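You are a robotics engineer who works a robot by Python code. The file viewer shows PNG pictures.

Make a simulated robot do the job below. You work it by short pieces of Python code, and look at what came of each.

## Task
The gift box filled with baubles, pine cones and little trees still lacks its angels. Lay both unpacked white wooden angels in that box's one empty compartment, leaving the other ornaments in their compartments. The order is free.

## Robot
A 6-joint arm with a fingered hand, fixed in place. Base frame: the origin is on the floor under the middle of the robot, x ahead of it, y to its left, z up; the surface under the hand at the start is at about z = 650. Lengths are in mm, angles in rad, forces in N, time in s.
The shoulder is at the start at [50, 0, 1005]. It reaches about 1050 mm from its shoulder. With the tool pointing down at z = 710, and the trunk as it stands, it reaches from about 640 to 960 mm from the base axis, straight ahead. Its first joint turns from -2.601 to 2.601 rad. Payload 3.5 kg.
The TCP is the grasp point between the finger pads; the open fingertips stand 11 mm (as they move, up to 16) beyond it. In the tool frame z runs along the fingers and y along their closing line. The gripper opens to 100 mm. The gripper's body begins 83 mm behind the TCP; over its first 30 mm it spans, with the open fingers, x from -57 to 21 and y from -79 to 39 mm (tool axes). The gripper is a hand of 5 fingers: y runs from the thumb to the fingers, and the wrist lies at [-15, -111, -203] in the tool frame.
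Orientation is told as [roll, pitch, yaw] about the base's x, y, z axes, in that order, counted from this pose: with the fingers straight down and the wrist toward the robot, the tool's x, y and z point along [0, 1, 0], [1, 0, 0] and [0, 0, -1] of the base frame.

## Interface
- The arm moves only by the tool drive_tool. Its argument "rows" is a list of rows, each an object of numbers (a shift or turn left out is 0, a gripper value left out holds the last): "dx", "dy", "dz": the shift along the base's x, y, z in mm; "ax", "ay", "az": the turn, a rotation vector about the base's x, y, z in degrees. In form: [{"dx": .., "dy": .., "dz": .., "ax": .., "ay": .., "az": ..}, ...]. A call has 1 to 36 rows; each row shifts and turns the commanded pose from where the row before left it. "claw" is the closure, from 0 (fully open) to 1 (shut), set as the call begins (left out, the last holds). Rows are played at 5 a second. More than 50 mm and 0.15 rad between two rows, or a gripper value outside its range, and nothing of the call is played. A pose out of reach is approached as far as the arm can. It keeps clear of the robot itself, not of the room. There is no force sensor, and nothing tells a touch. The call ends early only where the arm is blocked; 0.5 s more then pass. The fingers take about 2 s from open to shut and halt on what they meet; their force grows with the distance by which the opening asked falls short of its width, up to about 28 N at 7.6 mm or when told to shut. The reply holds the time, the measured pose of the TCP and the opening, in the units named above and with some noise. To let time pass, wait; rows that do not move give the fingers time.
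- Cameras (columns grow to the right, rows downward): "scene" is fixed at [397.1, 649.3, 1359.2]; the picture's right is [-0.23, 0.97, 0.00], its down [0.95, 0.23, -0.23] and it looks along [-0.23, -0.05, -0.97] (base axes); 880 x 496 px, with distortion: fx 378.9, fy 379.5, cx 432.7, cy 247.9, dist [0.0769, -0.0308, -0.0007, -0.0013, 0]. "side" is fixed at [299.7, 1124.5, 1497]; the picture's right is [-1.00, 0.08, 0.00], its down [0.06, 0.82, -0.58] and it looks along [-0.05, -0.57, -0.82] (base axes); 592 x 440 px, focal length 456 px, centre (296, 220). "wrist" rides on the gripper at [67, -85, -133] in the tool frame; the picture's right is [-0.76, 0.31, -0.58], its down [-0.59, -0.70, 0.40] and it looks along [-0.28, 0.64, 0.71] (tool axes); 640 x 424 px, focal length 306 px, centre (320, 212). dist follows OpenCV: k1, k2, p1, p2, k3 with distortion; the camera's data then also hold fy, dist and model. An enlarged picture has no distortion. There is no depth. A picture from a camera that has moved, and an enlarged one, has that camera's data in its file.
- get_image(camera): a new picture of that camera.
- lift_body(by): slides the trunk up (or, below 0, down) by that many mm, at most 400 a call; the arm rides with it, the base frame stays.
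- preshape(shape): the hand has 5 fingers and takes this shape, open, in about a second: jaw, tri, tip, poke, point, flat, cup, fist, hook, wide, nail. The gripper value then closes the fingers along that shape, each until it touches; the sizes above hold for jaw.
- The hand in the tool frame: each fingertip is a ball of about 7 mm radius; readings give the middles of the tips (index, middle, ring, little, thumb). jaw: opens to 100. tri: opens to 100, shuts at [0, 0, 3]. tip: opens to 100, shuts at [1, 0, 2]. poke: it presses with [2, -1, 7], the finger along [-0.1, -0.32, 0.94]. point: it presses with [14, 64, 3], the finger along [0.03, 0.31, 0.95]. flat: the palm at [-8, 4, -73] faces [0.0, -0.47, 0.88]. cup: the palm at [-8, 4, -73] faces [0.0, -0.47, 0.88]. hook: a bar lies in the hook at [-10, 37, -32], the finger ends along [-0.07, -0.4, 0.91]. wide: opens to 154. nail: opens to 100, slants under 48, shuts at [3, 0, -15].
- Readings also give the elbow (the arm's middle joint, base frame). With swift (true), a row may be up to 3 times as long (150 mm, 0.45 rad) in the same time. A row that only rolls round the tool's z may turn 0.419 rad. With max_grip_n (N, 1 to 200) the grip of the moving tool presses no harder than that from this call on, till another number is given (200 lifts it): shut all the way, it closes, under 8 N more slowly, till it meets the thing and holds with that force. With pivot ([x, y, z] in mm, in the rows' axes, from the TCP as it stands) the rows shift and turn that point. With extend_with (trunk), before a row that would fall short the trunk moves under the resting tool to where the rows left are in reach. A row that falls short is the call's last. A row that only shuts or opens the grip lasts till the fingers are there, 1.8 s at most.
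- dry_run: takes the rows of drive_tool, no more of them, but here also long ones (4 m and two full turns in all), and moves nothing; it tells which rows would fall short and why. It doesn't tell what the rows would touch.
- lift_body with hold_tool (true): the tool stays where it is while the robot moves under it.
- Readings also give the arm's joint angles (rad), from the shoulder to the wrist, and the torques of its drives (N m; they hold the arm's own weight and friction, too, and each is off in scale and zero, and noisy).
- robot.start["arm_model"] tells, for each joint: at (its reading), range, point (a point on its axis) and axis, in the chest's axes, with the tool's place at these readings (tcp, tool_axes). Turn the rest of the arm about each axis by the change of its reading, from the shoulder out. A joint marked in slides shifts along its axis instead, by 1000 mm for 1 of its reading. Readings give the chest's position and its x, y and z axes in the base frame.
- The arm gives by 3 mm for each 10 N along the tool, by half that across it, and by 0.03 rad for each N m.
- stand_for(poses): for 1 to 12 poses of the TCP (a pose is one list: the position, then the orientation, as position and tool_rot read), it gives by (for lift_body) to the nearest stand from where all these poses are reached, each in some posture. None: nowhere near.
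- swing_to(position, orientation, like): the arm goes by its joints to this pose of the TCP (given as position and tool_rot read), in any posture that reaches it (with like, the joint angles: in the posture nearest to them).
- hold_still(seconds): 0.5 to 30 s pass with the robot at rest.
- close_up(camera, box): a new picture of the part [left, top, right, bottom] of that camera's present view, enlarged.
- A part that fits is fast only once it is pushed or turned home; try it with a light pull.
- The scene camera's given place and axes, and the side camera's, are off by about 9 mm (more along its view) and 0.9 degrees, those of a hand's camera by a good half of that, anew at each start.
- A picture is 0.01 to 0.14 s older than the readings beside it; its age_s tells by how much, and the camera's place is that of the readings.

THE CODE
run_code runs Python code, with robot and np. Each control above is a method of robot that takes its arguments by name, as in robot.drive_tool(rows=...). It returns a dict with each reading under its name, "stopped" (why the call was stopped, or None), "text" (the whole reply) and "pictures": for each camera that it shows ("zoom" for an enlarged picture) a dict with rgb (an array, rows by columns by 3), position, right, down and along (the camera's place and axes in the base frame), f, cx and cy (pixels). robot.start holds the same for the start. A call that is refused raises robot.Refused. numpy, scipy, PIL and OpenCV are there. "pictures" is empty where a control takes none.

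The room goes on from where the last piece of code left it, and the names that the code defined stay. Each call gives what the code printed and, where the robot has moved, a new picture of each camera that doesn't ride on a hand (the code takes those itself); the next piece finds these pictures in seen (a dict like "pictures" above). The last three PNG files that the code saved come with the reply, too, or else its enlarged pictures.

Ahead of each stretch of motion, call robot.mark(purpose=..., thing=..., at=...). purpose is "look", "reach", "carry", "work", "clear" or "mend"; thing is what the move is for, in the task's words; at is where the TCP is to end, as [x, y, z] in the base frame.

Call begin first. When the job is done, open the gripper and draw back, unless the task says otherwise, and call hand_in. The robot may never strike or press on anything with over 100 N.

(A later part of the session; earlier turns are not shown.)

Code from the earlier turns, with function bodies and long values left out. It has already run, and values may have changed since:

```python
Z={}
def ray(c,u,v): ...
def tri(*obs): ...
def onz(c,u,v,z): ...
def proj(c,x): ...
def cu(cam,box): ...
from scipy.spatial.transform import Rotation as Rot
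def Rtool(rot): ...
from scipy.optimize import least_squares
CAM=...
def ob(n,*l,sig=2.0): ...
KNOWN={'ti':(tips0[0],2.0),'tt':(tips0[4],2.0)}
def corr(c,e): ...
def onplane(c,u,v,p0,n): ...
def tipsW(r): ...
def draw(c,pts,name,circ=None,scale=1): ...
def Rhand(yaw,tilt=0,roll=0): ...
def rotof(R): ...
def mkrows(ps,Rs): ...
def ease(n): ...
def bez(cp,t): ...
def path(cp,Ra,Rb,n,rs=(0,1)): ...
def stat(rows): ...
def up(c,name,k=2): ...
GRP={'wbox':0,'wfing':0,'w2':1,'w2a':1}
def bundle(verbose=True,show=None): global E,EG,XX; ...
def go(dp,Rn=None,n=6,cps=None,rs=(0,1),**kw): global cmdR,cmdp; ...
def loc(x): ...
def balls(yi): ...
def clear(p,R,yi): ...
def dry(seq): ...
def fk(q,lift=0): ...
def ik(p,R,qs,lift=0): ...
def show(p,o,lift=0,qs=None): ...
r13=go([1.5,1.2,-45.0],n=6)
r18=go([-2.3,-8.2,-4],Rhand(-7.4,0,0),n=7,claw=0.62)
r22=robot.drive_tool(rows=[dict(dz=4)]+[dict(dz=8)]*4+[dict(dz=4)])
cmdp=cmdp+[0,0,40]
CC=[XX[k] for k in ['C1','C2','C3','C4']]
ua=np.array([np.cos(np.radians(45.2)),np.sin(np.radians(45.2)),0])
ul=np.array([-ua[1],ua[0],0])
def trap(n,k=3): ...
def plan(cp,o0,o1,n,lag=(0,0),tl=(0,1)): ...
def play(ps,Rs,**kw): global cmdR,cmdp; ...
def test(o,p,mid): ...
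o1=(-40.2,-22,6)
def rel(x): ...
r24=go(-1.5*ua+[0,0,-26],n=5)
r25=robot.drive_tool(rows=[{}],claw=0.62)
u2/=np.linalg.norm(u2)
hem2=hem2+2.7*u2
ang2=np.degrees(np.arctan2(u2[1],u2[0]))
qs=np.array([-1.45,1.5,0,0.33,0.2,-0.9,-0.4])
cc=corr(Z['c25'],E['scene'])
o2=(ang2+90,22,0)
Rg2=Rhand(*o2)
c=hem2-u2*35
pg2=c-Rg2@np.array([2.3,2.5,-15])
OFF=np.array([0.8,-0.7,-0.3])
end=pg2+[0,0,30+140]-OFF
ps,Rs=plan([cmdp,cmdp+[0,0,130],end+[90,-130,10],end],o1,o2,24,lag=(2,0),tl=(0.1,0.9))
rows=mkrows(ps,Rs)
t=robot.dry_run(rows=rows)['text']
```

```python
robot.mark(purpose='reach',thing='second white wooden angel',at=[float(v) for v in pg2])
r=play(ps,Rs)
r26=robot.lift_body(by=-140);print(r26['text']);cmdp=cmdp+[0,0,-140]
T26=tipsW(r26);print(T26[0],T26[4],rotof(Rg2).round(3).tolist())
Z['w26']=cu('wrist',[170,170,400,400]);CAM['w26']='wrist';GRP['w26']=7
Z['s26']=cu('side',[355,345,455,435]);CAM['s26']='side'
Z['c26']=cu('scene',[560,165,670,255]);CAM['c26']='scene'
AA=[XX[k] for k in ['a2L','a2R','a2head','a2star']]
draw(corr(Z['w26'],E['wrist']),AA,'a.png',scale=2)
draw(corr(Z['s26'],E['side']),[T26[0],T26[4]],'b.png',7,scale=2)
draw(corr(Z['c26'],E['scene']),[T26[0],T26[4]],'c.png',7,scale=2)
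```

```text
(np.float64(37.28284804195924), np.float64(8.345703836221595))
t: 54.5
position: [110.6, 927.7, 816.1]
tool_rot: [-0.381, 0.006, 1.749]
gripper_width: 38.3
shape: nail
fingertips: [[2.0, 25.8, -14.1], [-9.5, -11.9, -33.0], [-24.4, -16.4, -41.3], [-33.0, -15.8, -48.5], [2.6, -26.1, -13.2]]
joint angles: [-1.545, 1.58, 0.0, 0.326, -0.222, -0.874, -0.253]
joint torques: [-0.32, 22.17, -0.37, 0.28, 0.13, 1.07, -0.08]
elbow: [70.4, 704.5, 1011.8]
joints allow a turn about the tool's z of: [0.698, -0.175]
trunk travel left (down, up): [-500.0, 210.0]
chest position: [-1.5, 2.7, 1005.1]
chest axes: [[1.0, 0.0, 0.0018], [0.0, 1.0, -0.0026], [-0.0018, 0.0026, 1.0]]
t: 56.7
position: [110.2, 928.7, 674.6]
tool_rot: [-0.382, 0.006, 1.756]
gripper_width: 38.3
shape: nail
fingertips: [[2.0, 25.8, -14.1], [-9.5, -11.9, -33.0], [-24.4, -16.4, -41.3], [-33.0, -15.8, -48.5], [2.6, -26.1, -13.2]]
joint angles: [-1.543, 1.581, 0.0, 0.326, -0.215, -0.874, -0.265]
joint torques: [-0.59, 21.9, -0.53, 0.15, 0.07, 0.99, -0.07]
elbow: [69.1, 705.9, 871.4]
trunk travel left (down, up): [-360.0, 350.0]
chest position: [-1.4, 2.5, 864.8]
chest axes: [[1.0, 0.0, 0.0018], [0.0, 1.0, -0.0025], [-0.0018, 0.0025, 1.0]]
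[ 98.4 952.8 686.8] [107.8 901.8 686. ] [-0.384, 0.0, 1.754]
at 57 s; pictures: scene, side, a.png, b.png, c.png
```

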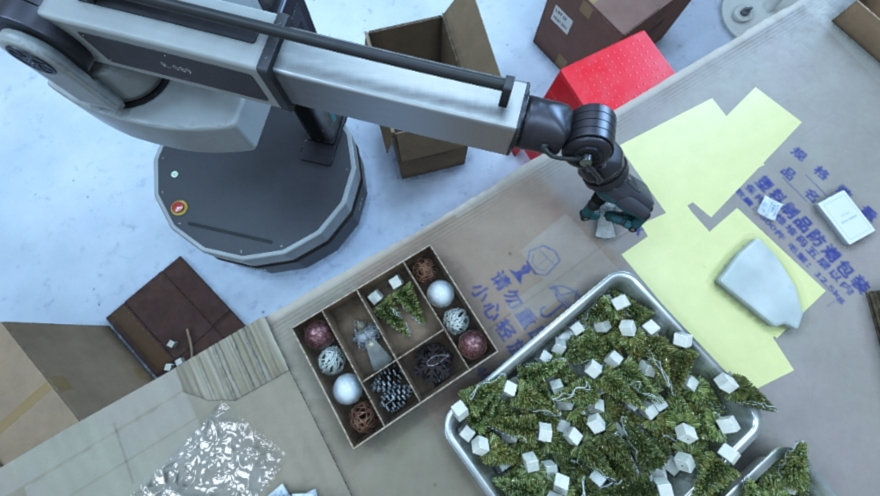

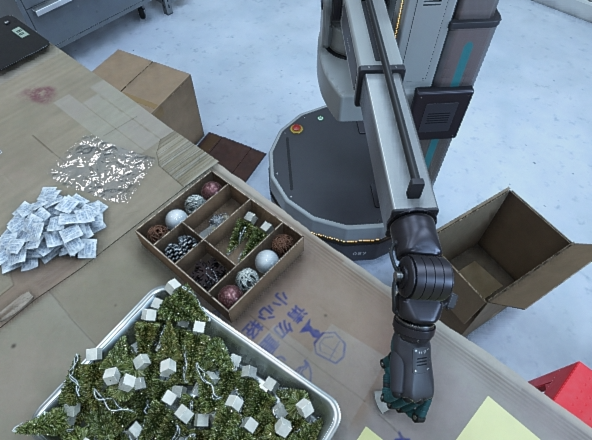

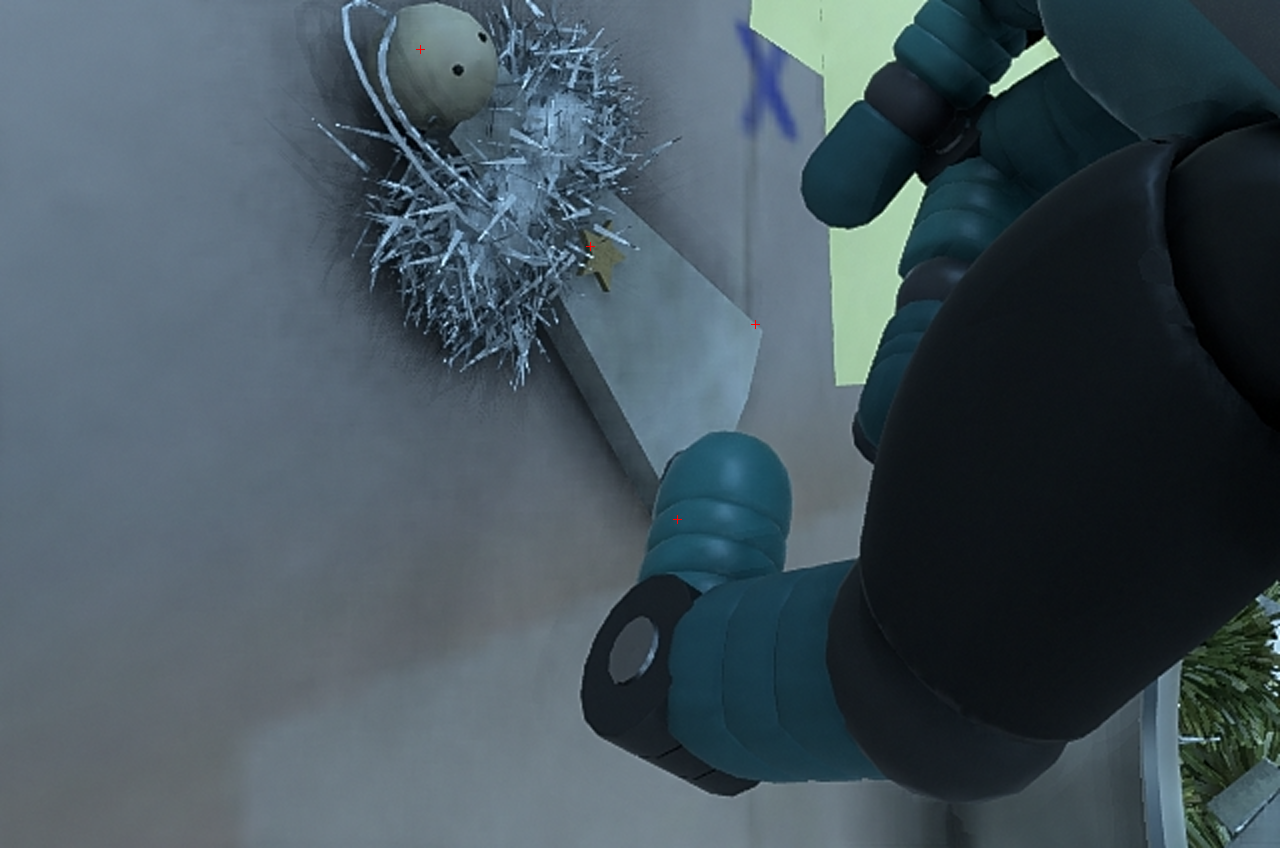

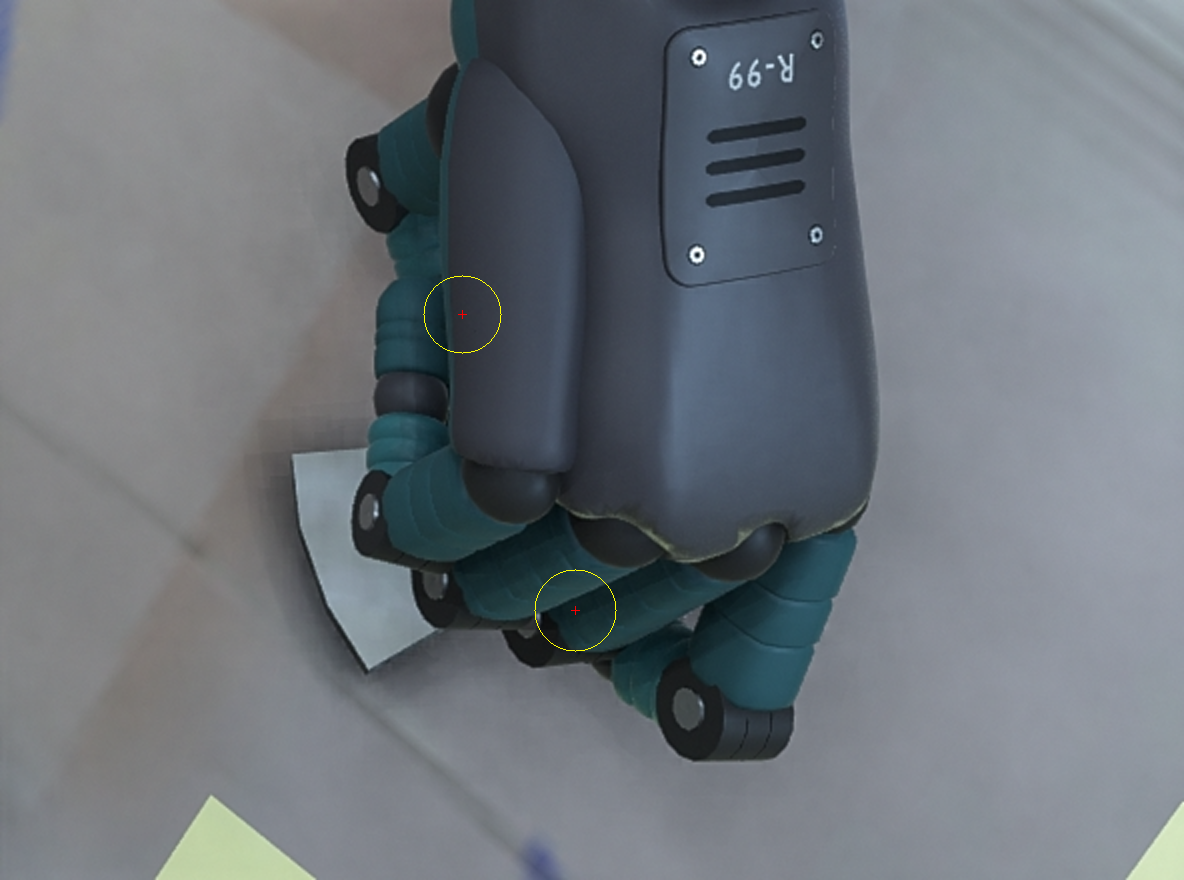

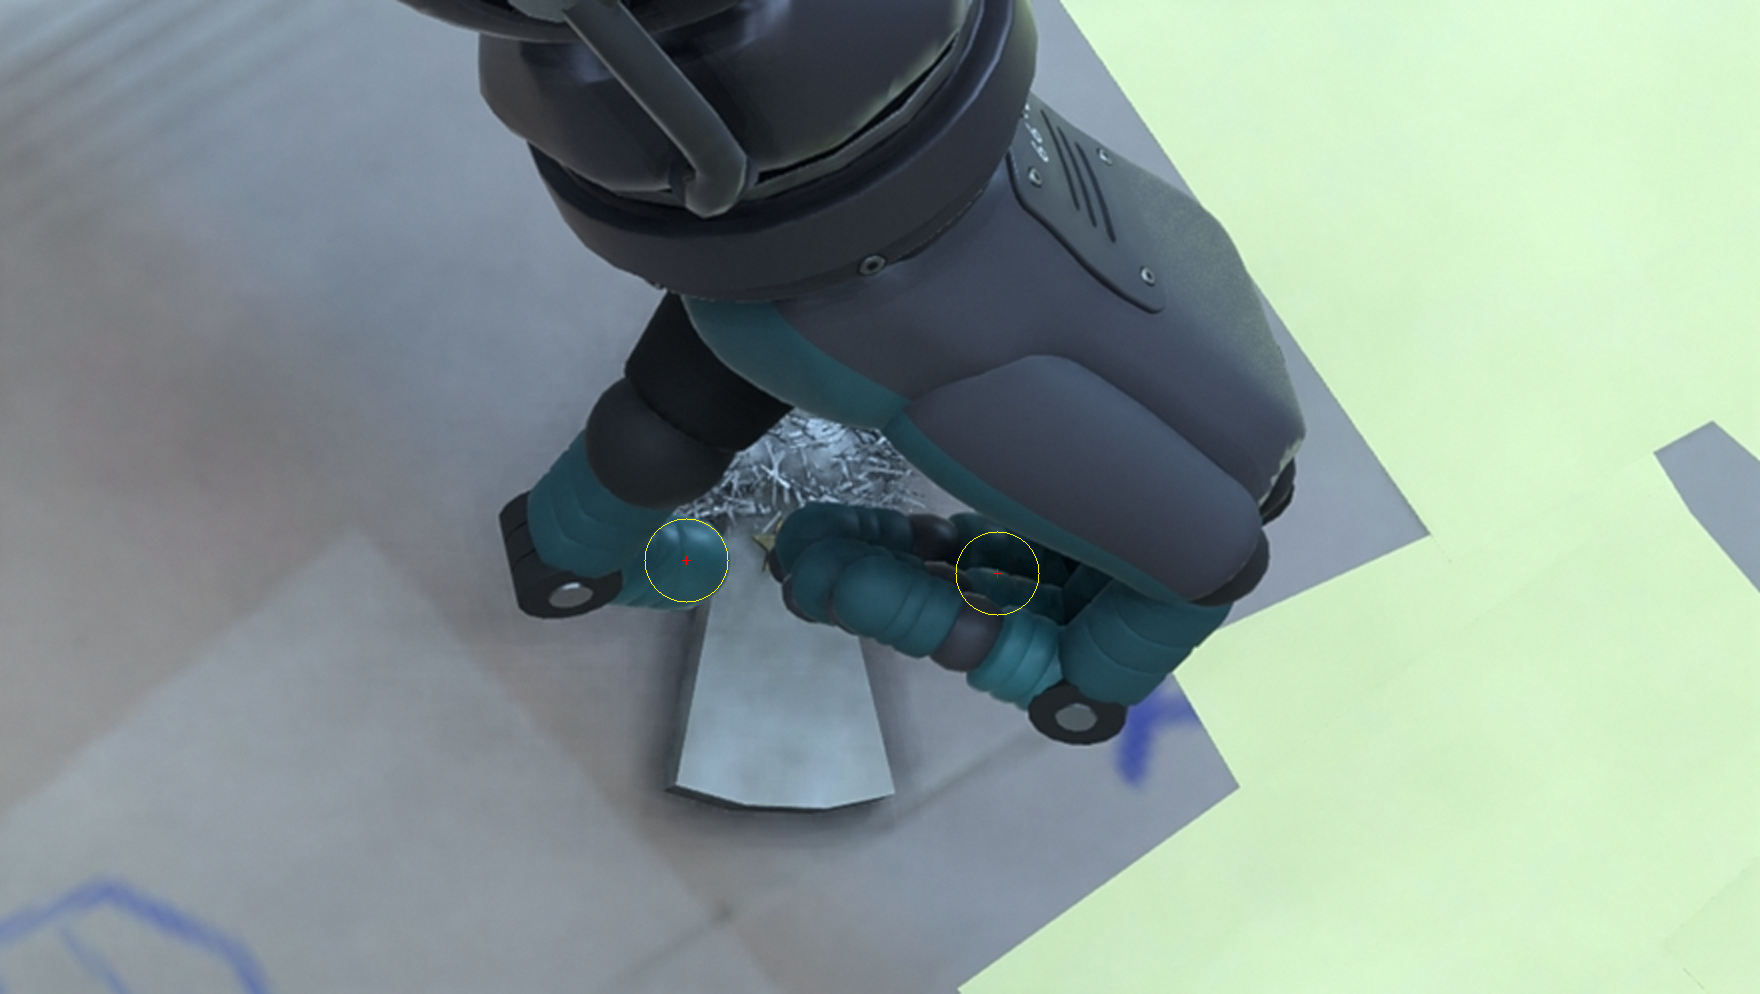

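```python
ob('a2R',('w26',763/2,331/2));ob('a2head',('w26',440/2,64/2));ob('a2star',('w26',601/2,257/2))
ob('ti26',('w26',850/2,180/2),sig=2.5);KNOWN['ti26']=(np.array(r26['position'])+Rtool(r26['tool_rot'])@np.array([1.8,26.2,-14.4]),1.0)
ob('tt26',('w26',724/2,497/2),('c26',683/2,562/2),sig=3);KNOWN['tt26']=(np.array(r26['position'])+Rtool(r26['tool_rot'])@np.array([1.5,-26.2,-14.2]),1.0)
bundle(show='at')
hem2=(XX['a2L']+XX['a2R'])/2;u2=hem2-XX['a2head'];u2[2]=0;u2/=np.linalg.norm(u2);hem2=hem2+2.7*u2;n2=np.array([-u2[1],u2[0],0])
print(np.degrees(np.arctan2(u2[1],u2[0])))
for k in ('ti26','tt26'): d=XX[k]-hem2;print(k,'s',-d@u2,'lat',d@n2,'z',XX[k][2])
```

```text
cost 37.14781167540865
scene [ 4.7 -2.  -6.7] [-0.09, 0.28, 0.48]
side [4.1 0.  5.4] [-0.04, 0.11, -0.25]
wrist [2.8 3.6 4.4] [-0.5, 0.0, -0.33]
a1L [258.6 797.2 656.8] [0.5 0.5 0.7] [('a1', [-0.0, 1.0]), ('sa1', [-0.0, -0.0]), ('w2a', [-1.0, -0.0]), ('w3', [0.0, -1.0])]
a1R [295.6 789.2 656.8] [0.5 0.5 0.7] [('a1', [0.0, 1.0]), ('sa1', [-0.0, -1.0]), ('w2a', [-1.0, -0.0]), ('w3', [-0.0, -0.0])]
a1head [260.  714.6 661.4] [0.5 0.5 0.8] [('a1', [-1.0, -0.0]), ('sa1', [0.0, 1.0]), ('w2a', [0.0, -0.0]), ('w3', [1.0, 1.0])]
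a1star [268.2 751.7 661.2] [0.5 0.5 0.8] [('a1', [-1.0, 0.0]), ('sa1', [0.0, 1.0]), ('w2a', [-0.0, -0.0]), ('w3', [0.0, 1.0])]
a2L [137.  916.5 656.8] [0.7 0.7 0.8] [('a2', [0.0, -0.0]), ('sa2', [-0.0, 0.0])]
a2R [129.9 953.8 656.8] [0.7 0.7 0.7] [('a2', [0.0, 0.0]), ('sa2', [1.0, -0.0]), ('w26', [0.0, 1.0])]
a2head [ 54.3 920.5 661.7] [0.6 0.7 0.8] [('a2', [0.0, 1.0]), ('sa2', [-0.0, 0.0]), ('w26', [-1.0, -1.0])]
a2star [ 91.3 927.1 661. ] [0.6 0.7 0.8] [('a2', [1.0, 0.0]), ('sa2', [0.0, -1.0]), ('w26', [-0.0, 0.0])]
ti [597.3 513.4 904.2] [1.5 1.7 1.7] [('shand', [1.0, 2.0])]
ti1 [597.1 508.9 904. ] [0.5 0.4 0.5] [('wi', [0.0, 7.0])]
ti12 [343.6 747.5 702.8] [0.8 0.8 1. ] [('w12a', [-1.0, -0.0]), ('s12', [1.0, -0.0])]
ti2 [282.7 806.9 726.8] [0.7 0.7 0.9] [('s2h', [1.0, -1.0]), ('c2h', [-1.0, -2.0])]
ti26 [ 99.8 953.  688. ] [0.8 0.9 0.8] [('w26', [-2.0, -2.0])]
ti3 [279.9 806.4 660.9] [0.5 0.5 0.7] [('w3', [-1.0, -1.0]), ('s3', [-1.0, -3.0]), ('c3', [-1.0, -0.0])]
ti5 [282.7 815.4 667. ] [0.5 0.5 0.7] [('w5', [0.0, -2.0]), ('s5', [1.0, -2.0]), ('c5', [-3.0, 1.0])]
tt [484.2 508.2 901.3] [1.4 1.7 1.7] [('shand', [2.0, 0.0])]
tt1 [484.  508.5 900.6] [0.6 0.6 0.7] [('wt', [6.0, 22.0])]
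tt12 [267.3 758.7 702.6] [0.7 0.9 1.1] [('w12a', [1.0, 2.0]), ('s12', [1.0, 0.0])]
tt2 [259.3 695.5 730.6] [0.8 0.7 1. ] [('c2h', [2.0, -3.0])]
tt26 [109.4 900.9 687.6] [0.7 0.7 0.8] [('w26', [-0.0, -3.0]), ('c26', [-1.0, 0.0])]
tt3 [255.7 695.4 662.2] [0.7 0.7 1. ] [('c3', [-1.0, 0.0])]
10.4737620696904
ti26 s 32.57069539356671 lat 23.68134510542682 z 687.9631104863724
tt26 s 32.59433715547734 lat -29.284745571744626 z 687.5750716006374
at 57 s; pictures: none, as the robot has not moved
```

```python
r27=go(-2.0*u2+1.4*n2+[0,0,-29.6],n=5)
T27=tipsW(r27);print(T27[0],T27[4])
Z['w27']=cu('wrist',[220,170,400,370]);CAM['w27']='wrist'
Z['c27']=cu('scene',[560,165,670,255]);CAM['c27']='scene'
AA=[XX[k] for k in ['a2L','a2R','a2head','a2star']]
draw(corr(Z['w27'],E['wrist']),AA,'a.png',scale=2)
draw(corr(Z['c27'],E['scene']),[T27[0],T27[4]],'c.png',7,scale=1)
```

```text
(np.float64(8.078537372569366), np.float64(0.0))
t: 58.1
position: [108.5, 928.9, 647.6]
tool_rot: [-0.382, 0.004, 1.756]
gripper_width: 38.2
shape: nail
fingertips: [[2.0, 25.8, -14.1], [-9.3, -11.7, -32.5], [-24.4, -16.4, -41.3], [-33.0, -15.8, -48.5], [2.6, -26.1, -13.2]]
joint angles: [-1.546, 1.545, 0.0, 0.326, -0.223, -0.838, -0.251]
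joint torques: [-1.56, 19.57, 0.14, -1.44, 0.32, 0.55, -0.08]
elbow: [67.5, 707.7, 847.4]
joints allow a turn about the tool's z of: [0.698, -0.175]
trunk travel left (down, up): [-360.0, 350.0]
chest position: [-1.4, 2.4, 864.8]
chest axes: [[1.0, -0.0001, 0.0018], [0.0001, 1.0, -0.0023], [-0.0018, 0.0023, 1.0]]
[ 96.7 953.  659.8] [106.1 901.9 659. ]
at 58 s; pictures: scene, side, a.png, c.png
```

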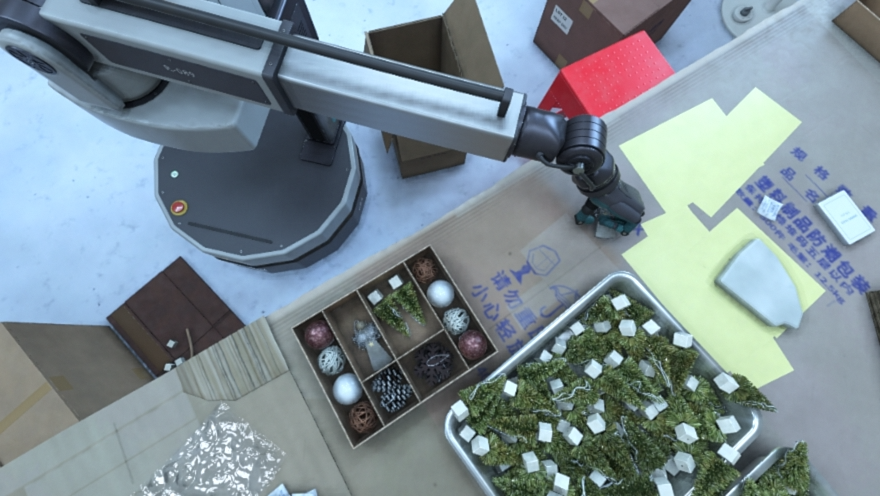

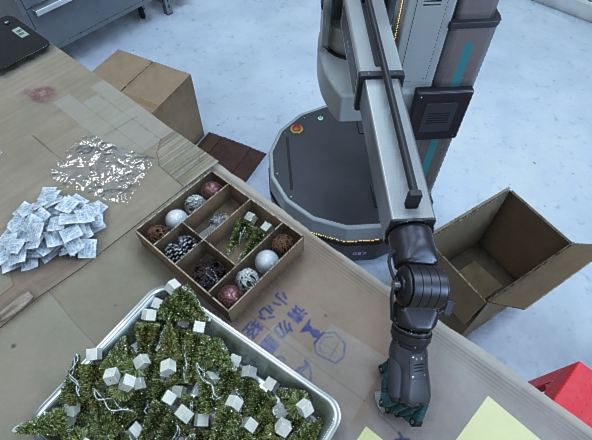

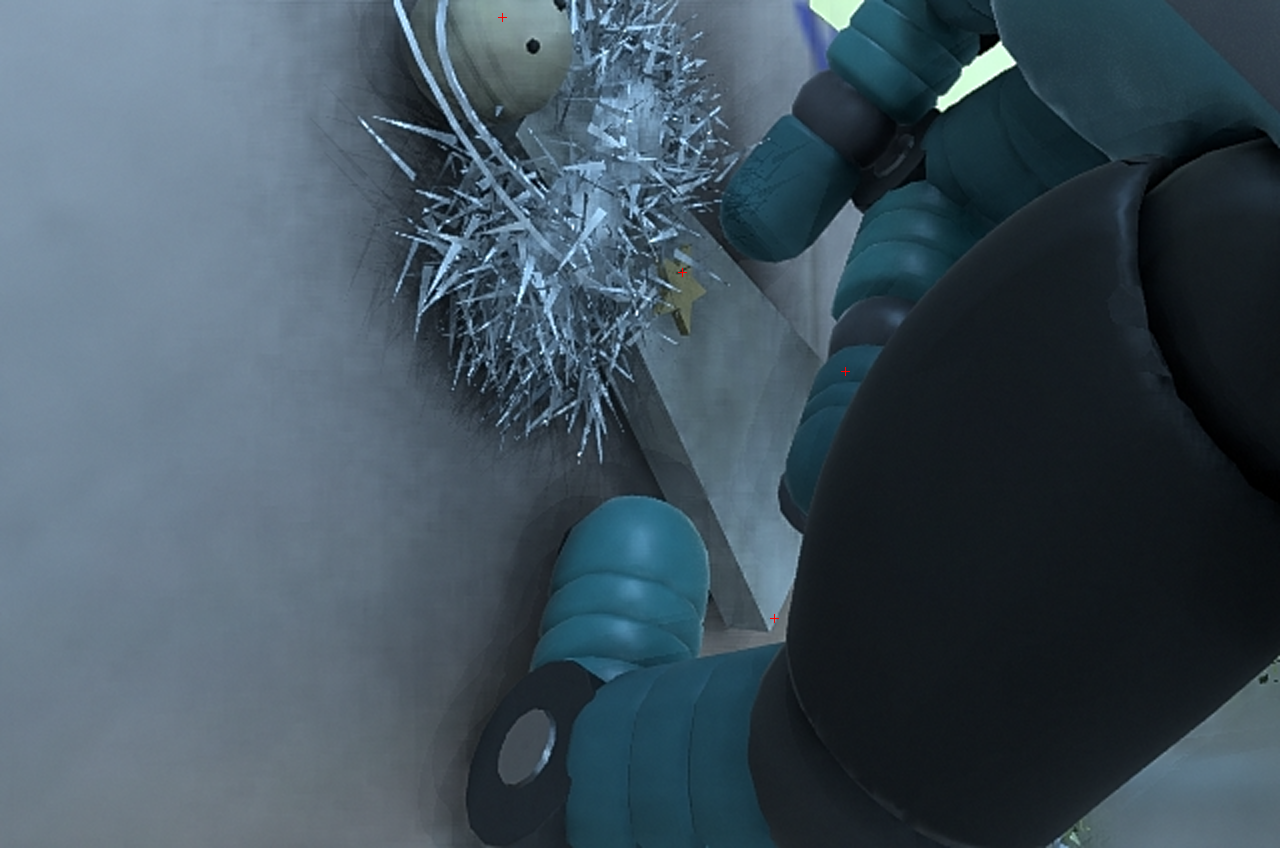

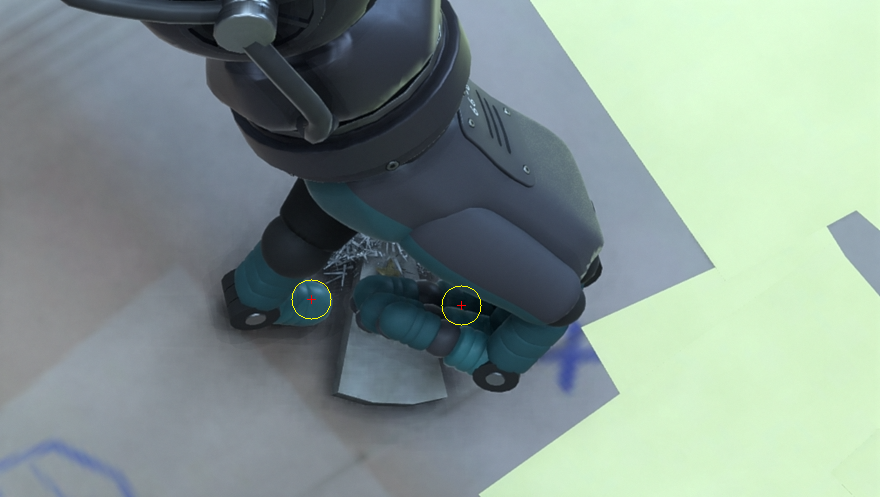

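```python
r28=robot.drive_tool(rows=[dict(dz=-0.6)]+[{}]*7,claw=1,max_grip_n=5);print(r28['text']);cmdp=cmdp+[0,0,-0.6]
T28=tipsW(r28);print(T28[0],T28[4])
Z['w28']=cu('wrist',[220,170,400,370]);CAM['w28']='wrist'
Z['c28']=cu('scene',[570,180,650,250]);CAM['c28']='scene'
draw(corr(Z['w28'],E['wrist']),AA,'a.png',scale=2)
draw(corr(Z['c28'],E['scene']),[],'c.png',7,scale=1)
```

```text
t: 61.1
position: [110.3, 931.1, 646.3]
tool_rot: [-0.382, 0.001, 1.756]
gripper_width: 23.3
shape: nail
fingertips: [[2.6, 19.0, -15.0], [-8.4, -15.0, -46.6], [-23.8, -18.6, -51.4], [-32.2, -17.7, -59.5], [3.0, -17.4, -15.3]]
joint angles: [-1.545, 1.545, 0.0, 0.328, -0.223, -0.836, -0.251]
joint torques: [-1.21, 17.98, -0.24, -2.35, 0.19, -0.21, -0.11]
elbow: [67.5, 707.7, 847.4]
joints allow a turn about the tool's z of: [0.698, -0.175]
trunk travel left (down, up): [-360.0, 350.0]
chest position: [-1.5, 2.3, 864.7]
chest axes: [[1.0, 0.0, 0.0018], [0.0, 1.0, -0.0022], [-0.0018, 0.0022, 1.0]]
[ 98.9 948.3 659.2] [105.2 912.4 659.4]
at 61 s; pictures: scene, side, a.png, c.png
```

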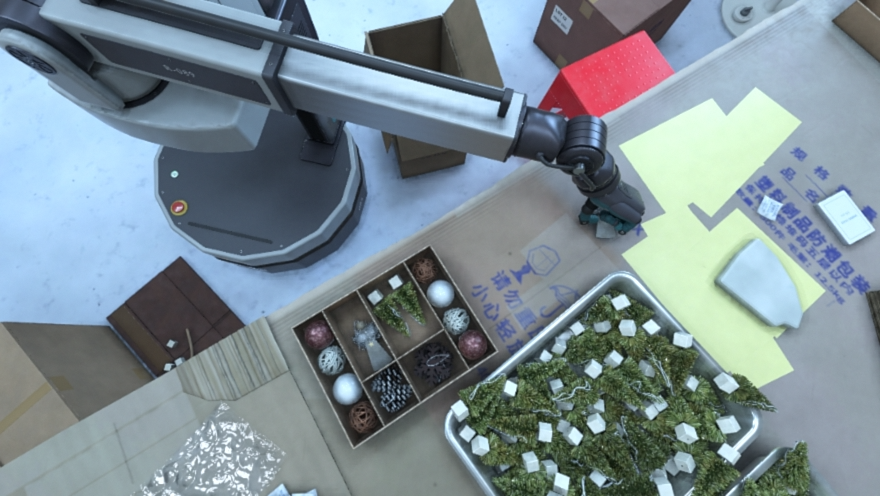

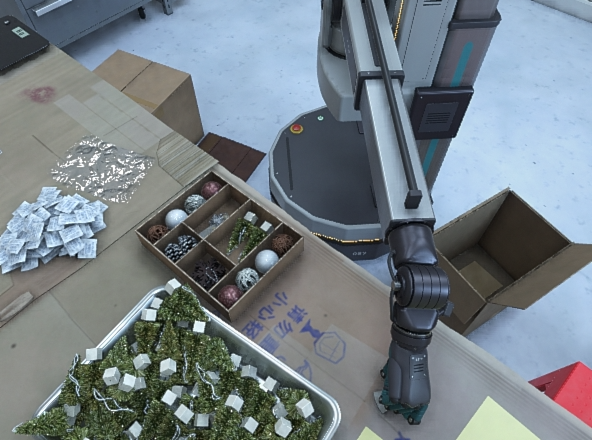

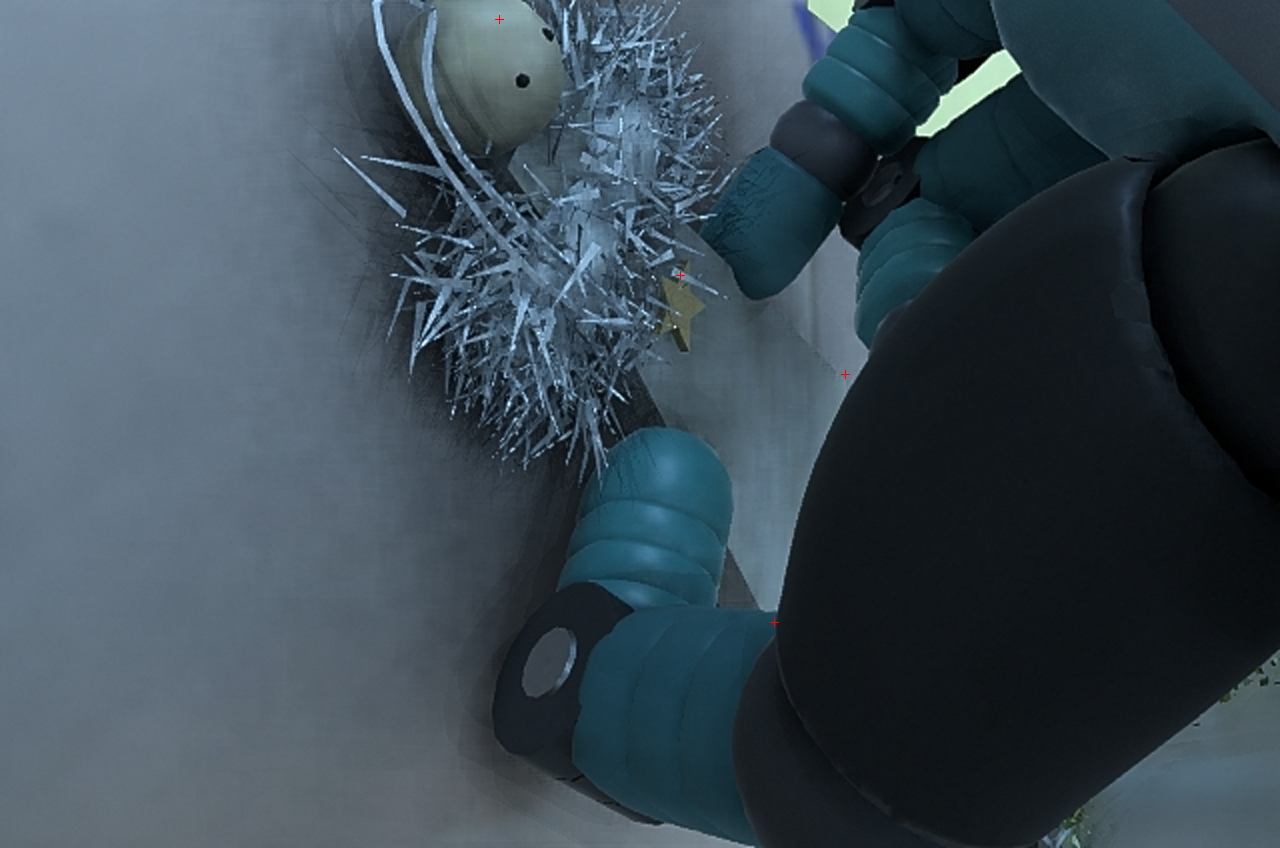

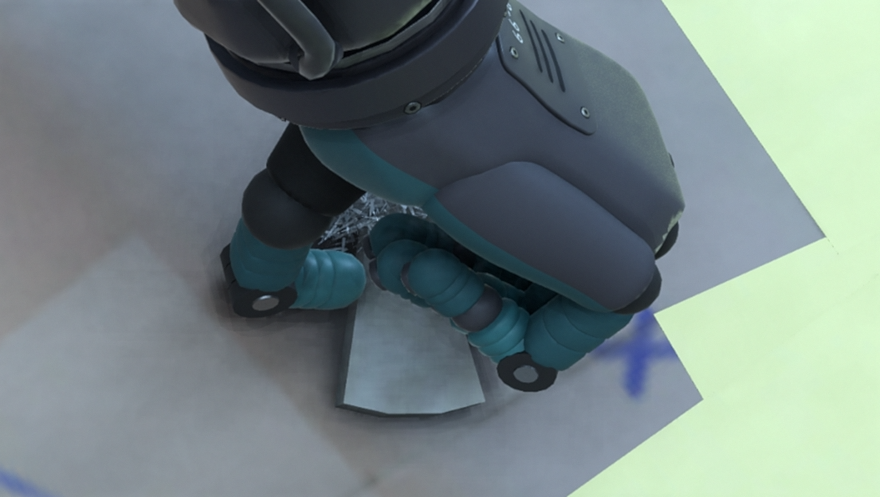

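```python
robot.mark(purpose='carry',thing='second white wooden angel',at=[418,532,702])
r29=robot.drive_tool(rows=[dict(dz=4)]+[dict(dz=8,dy=-1)]*4+[dict(dz=4)]);print(r29['text']);cmdp=cmdp+[0,-4,40]
T29=tipsW(r29);print(T29[0],T29[4])
Z['w29']=cu('wrist',[220,150,400,370]);CAM['w29']='wrist'
Z['w29b']=cu('wrist',[220,170,400,370])
Z['c29']=cu('scene',[575,180,655,250]);CAM['c29']='scene'
draw(corr(Z['w29'],E['wrist']),[],'a.png',scale=2)
draw(corr(Z['w29b'],E['wrist']),[],'b.png',scale=2)
draw(corr(Z['c29'],E['scene']),[],'c.png',7,scale=1)
```

```text
t: 62.7
position: [108.8, 925.6, 686.0]
tool_rot: [-0.382, 0.005, 1.758]
gripper_width: 21.6
shape: nail
fingertips: [[3.0, 18.9, -14.1], [-8.1, -14.6, -42.0], [-24.0, -19.0, -49.5], [-32.6, -17.1, -57.0], [2.8, -18.9, -15.2]]
joint angles: [-1.546, 1.593, 0.0, 0.325, -0.215, -0.888, -0.265]
joint torques: [-0.79, 23.0, 0.07, 0.48, 0.05, 0.91, 0.04]
elbow: [65.9, 705.1, 877.9]
joints allow a turn about the tool's z of: [0.698, -0.175]
trunk travel left (down, up): [-360.0, 350.0]
chest position: [-1.5, 2.6, 864.7]
chest axes: [[1.0, 0.0, 0.0018], [0.0, 1.0, -0.0025], [-0.0018, 0.0025, 1.0]]
[ 97.4 942.7 697.9] [104.2 905.6 699.2]
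at 63 s; pictures: scene, side, a.png, b.png, c.png
```

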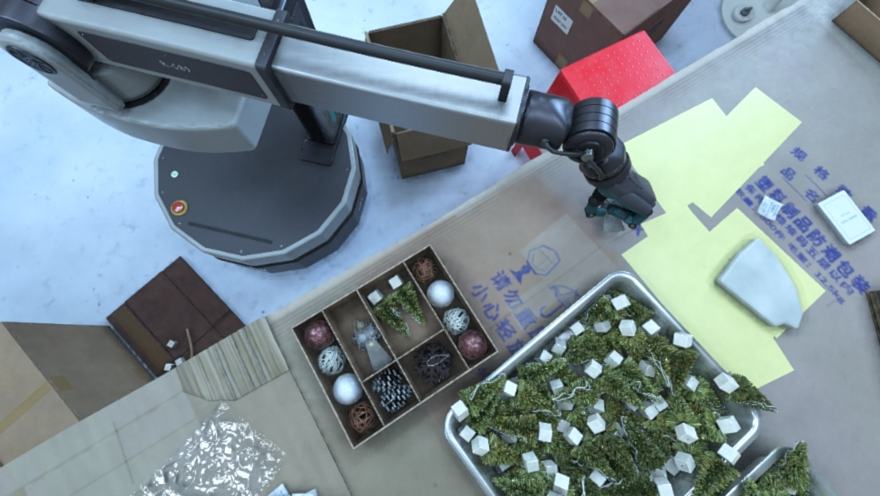

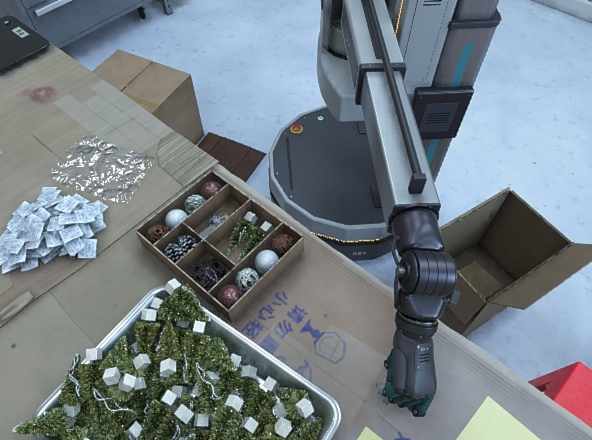

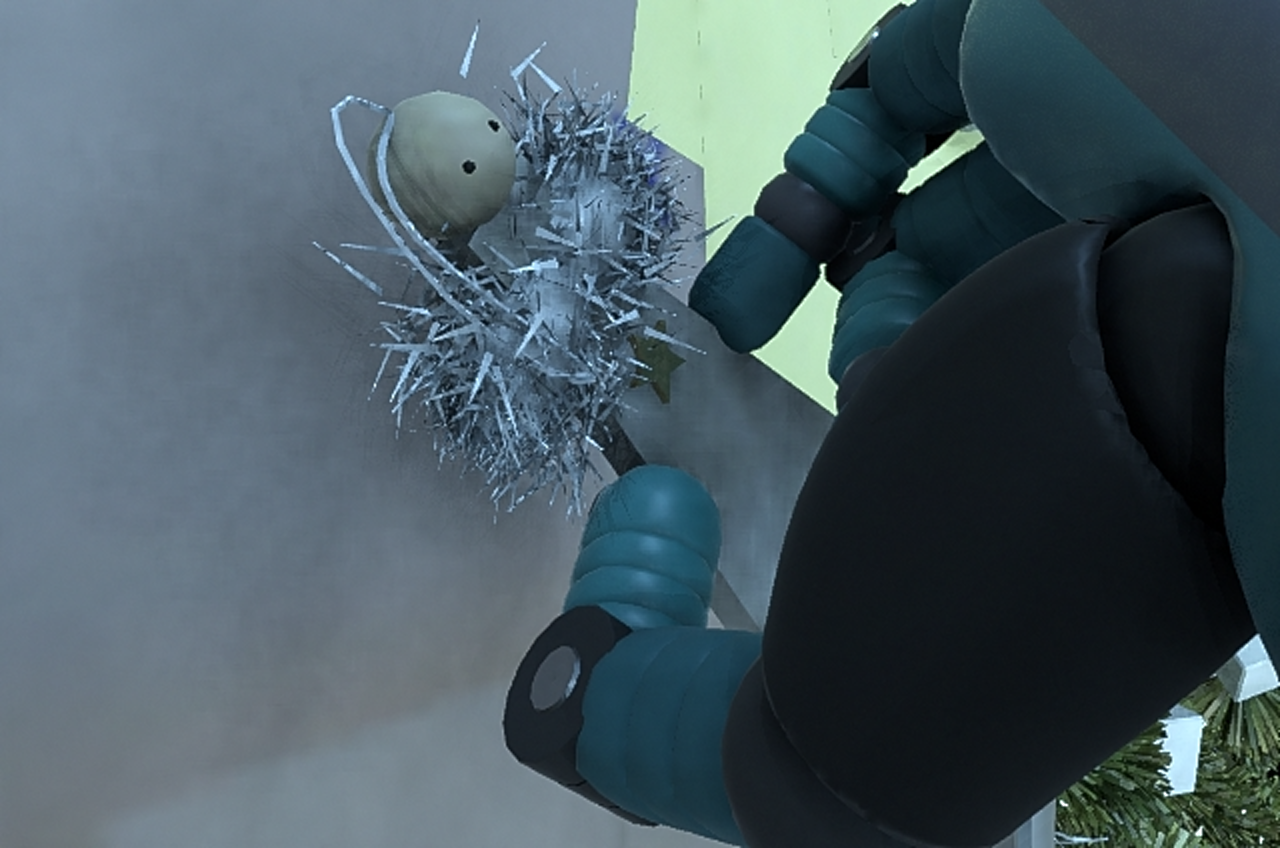

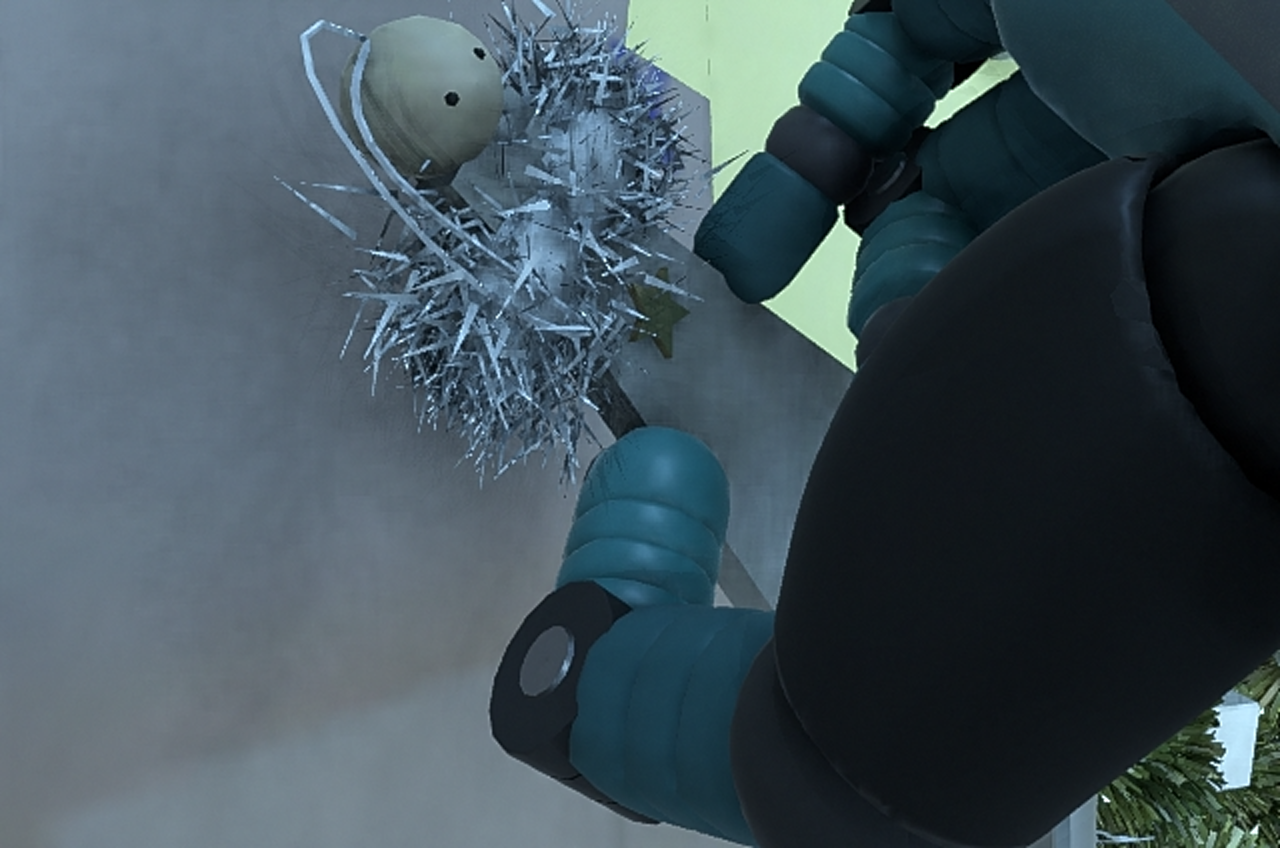

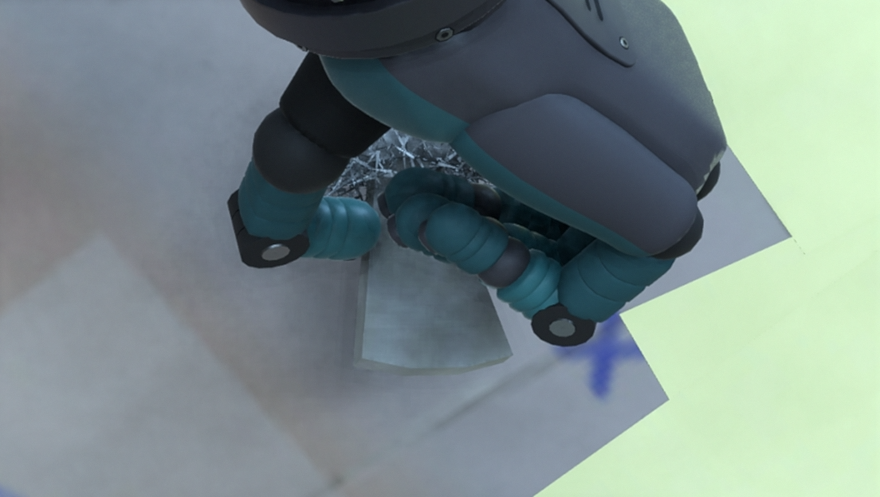

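```python
MOD={'L':XX['a2L'],'R':XX['a2R'],'head':XX['a2head'],'star':XX['a2star']}
ref=hem2-u2*35;ref[2]=657.3
def fitpose(obs,x0):
    def f(x):
        M=Rot.from_rotvec(x[3:]).as_matrix();r=[]
        for k,c,uv in obs: r+=list(proj(c,x[:3]+M@(MOD[k]-ref))-uv)
        return np.r_[r,x[3:]*5]
    so=least_squares(f,x0);M=Rot.from_rotvec(so.x[3:]).as_matrix()
    return so,{k:so.x[:3]+M@(MOD[k]-ref) for k in MOD}
cw=corr(Z['w29b'],E['wrist']+EG[7]);cc=corr(Z['c29'],E['scene'])
so,W=fitpose([('head',cw,(211,49)),('star',cw,(328.5,156)),('L',cc,(362,358)),('R',cc,(512,354))],np.r_[101,925,698,0,0,0])
print(so.fun.round(1),np.degrees(so.x[3:]),so.x[:3])
p29=np.array(r29['position']);R29=Rtool(r29['tool_rot'])
AT={k:R29.T@(v-p29) for k,v in W.items()};print(AT)
hm=(W['L']+W['R'])/2;v=hm-W['head'];print('yaw',np.degrees(np.arctan2(v[1],v[0])),'slope hem up',np.degrees(np.arcsin(v[2]/np.linalg.norm(v))),'roll',W['R'][2]-W['L'][2])
Z['cb']=cu('scene',[320,285,410,385]);draw(Z['cb'],[],'a.png',scale=2)
```

```text
[ 0.6 -1.5 -1.5  2.9  1.  -0.4  0.5 -0.   0.2 -0.7  0.3] [ 2.8 -7.6  3.4] [102.4 924.5 694.5]
{'L': array([-29.3, -17.1,  -1.2]), 'R': array([-27.5,  20.7,  -2.9]), 'head': array([ 48.5,  -2.6, -26.1]), 'star': array([ 12.2,  -0.8, -16.5])}
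yaw 13.891677504605209 slope hem up 4.51756255402887 roll 0.703299399000457
at 63 s; pictures: a.png
```

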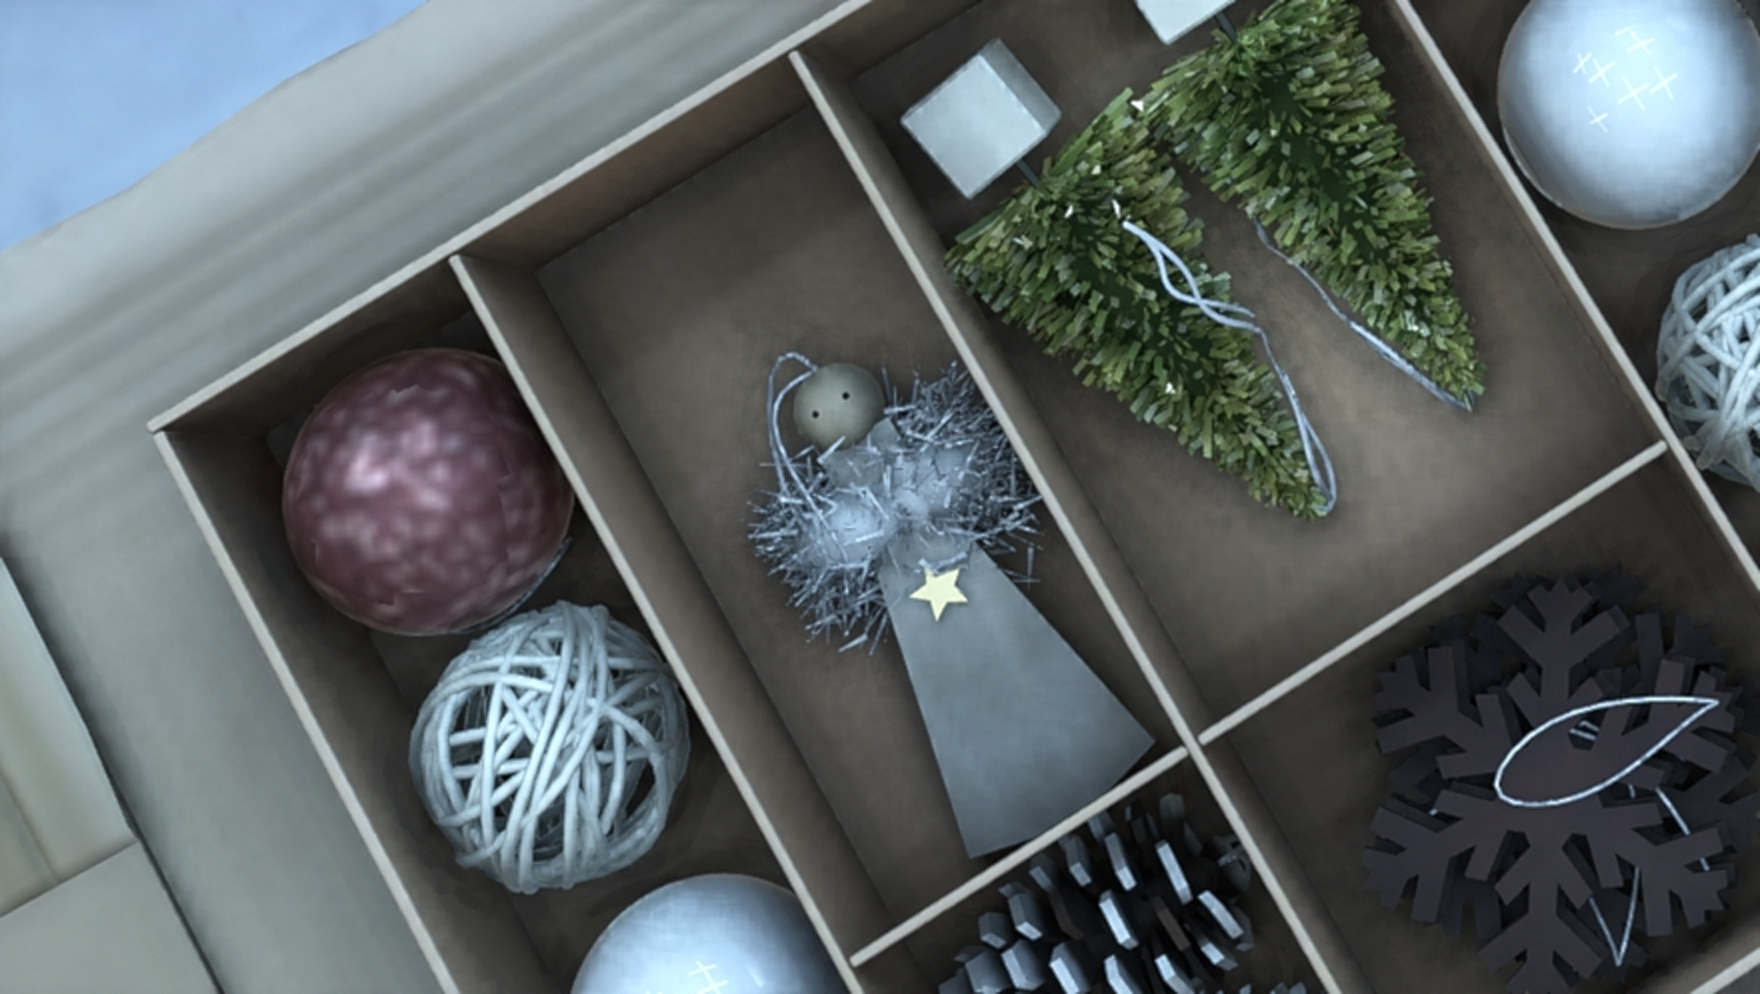

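```python
CC=[XX[k] for k in ['C1','C2','C3','C4']];Cc=np.mean(CC,axis=0)-0.6*ua
o3=(132,22,6);Rp=Rhand(*o3)
pin=Cc-ua*6+ul*1;pin[2]=Cc[2]+6.5
pp2=pin-Rp@np.array([2.5,0,-15]);print('TCP',pp2)
for k,t in AT.items(): print(k,rel(pp2+Rp@t))
robot.mark(purpose='carry',thing='second white wooden angel',at=[float(v) for v in pp2])
OFF=np.array([1.5,-0.7,0])
end=pp2+[0,0,25]-OFF
ps,Rs=plan([cmdp,cmdp+[25,-40,85],end+[-45,60,55],end],o2,o3,20,lag=(3,1),tl=(0.3,1))
rows=mkrows(ps,Rs);print(np.array(ps)[::2],stat(rows));t=robot.dry_run(rows=rows+[dict(dz=-26),dict(dz=110)])['text'];print(t)
assert t.startswith('every row')
r30=play(ps,Rs)
T30=tipsW(r30);print(rel(T30[0]),rel(T30[4]),rotof(Rp).round(3).tolist())
Z['w30']=robot.get_image(camera='wrist')['pictures']['wrist'];CAM['w30']='wrist'
Z['c30']=cu('scene',[300,270,430,390]);CAM['c30']='scene'
Z['s30']=cu('side',[165,160,275,260]);CAM['s30']='side'
draw(corr(Z['w30'],E['wrist']),CC,'a.png',scale=2)
draw(corr(Z['c30'],E['scene']),CC,'b.png',scale=1)
draw(corr(Z['s30'],E['side']),CC,'c.png',scale=2)
```

```text
TCP [418.2 533.5 699.6]
L [ 27.6 -18.    7.4]
R [27.4 19.8  4.4]
head [-52.9   0.3  -0.1]
star [-15.5   0.5   4.3]
[[106.5 925.5 685.3]
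 [111.2 918.4 696.5]
 [125.8 898.8 714.2]
 [155.1 861.1 733.1]
 [199.5 805.2 748.6]
 [254.1 737.3 757.4]
 [309.8 668.4 758.5]
 [357.3 609.4 752.7]
 [390.7 567.6 742.5]
 [409.3 543.9 731.8]
 [416.7 534.2 724.6]] (np.float64(45.11583355402383), np.float64(2.5040089043614864))
every row is in reach
fingertips at the last pose, as now bent (base frame): [[400.0, 543.0, 818.0], [419.0, 520.0, 851.0], [431.0, 526.0, 864.0], [433.0, 532.0, 875.0], [424.0, 514.0, 823.0]]
(np.float64(45.11583355402383), np.float64(2.5040089043614864))
t: 67.1
position: [418.2, 533.7, 724.0]
tool_rot: [-0.378, 0.107, 2.303]
gripper_width: 20.8
shape: nail
fingertips: [[3.2, 17.9, -14.4], [-7.6, -15.4, -40.6], [-23.0, -18.5, -50.4], [-32.6, -17.1, -57.0], [3.0, -18.0, -15.4]]
joint angles: [-0.836, 1.688, 0.0, 0.096, 0.527, -1.316, -1.651]
joint torques: [-1.15, 16.48, -0.21, 3.22, 0.84, 0.51, 0.0]
elbow: [369.1, 351.2, 919.6]
joints allow a turn about the tool's z of: [1.047, -1.745]
trunk travel left (down, up): [-360.0, 350.0]
chest position: [-0.4, 1.0, 863.2]
chest axes: [[1.0, 0.0, 0.001], [0.0, 1.0, -0.0017], [-0.001, 0.0017, 1.0]]
[-5.2 18.9 28.2] [ -7.4 -16.6  33. ] [-0.384, 0.105, 2.304]
at 67 s; pictures: scene, side, a.png, b.png, c.png
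```

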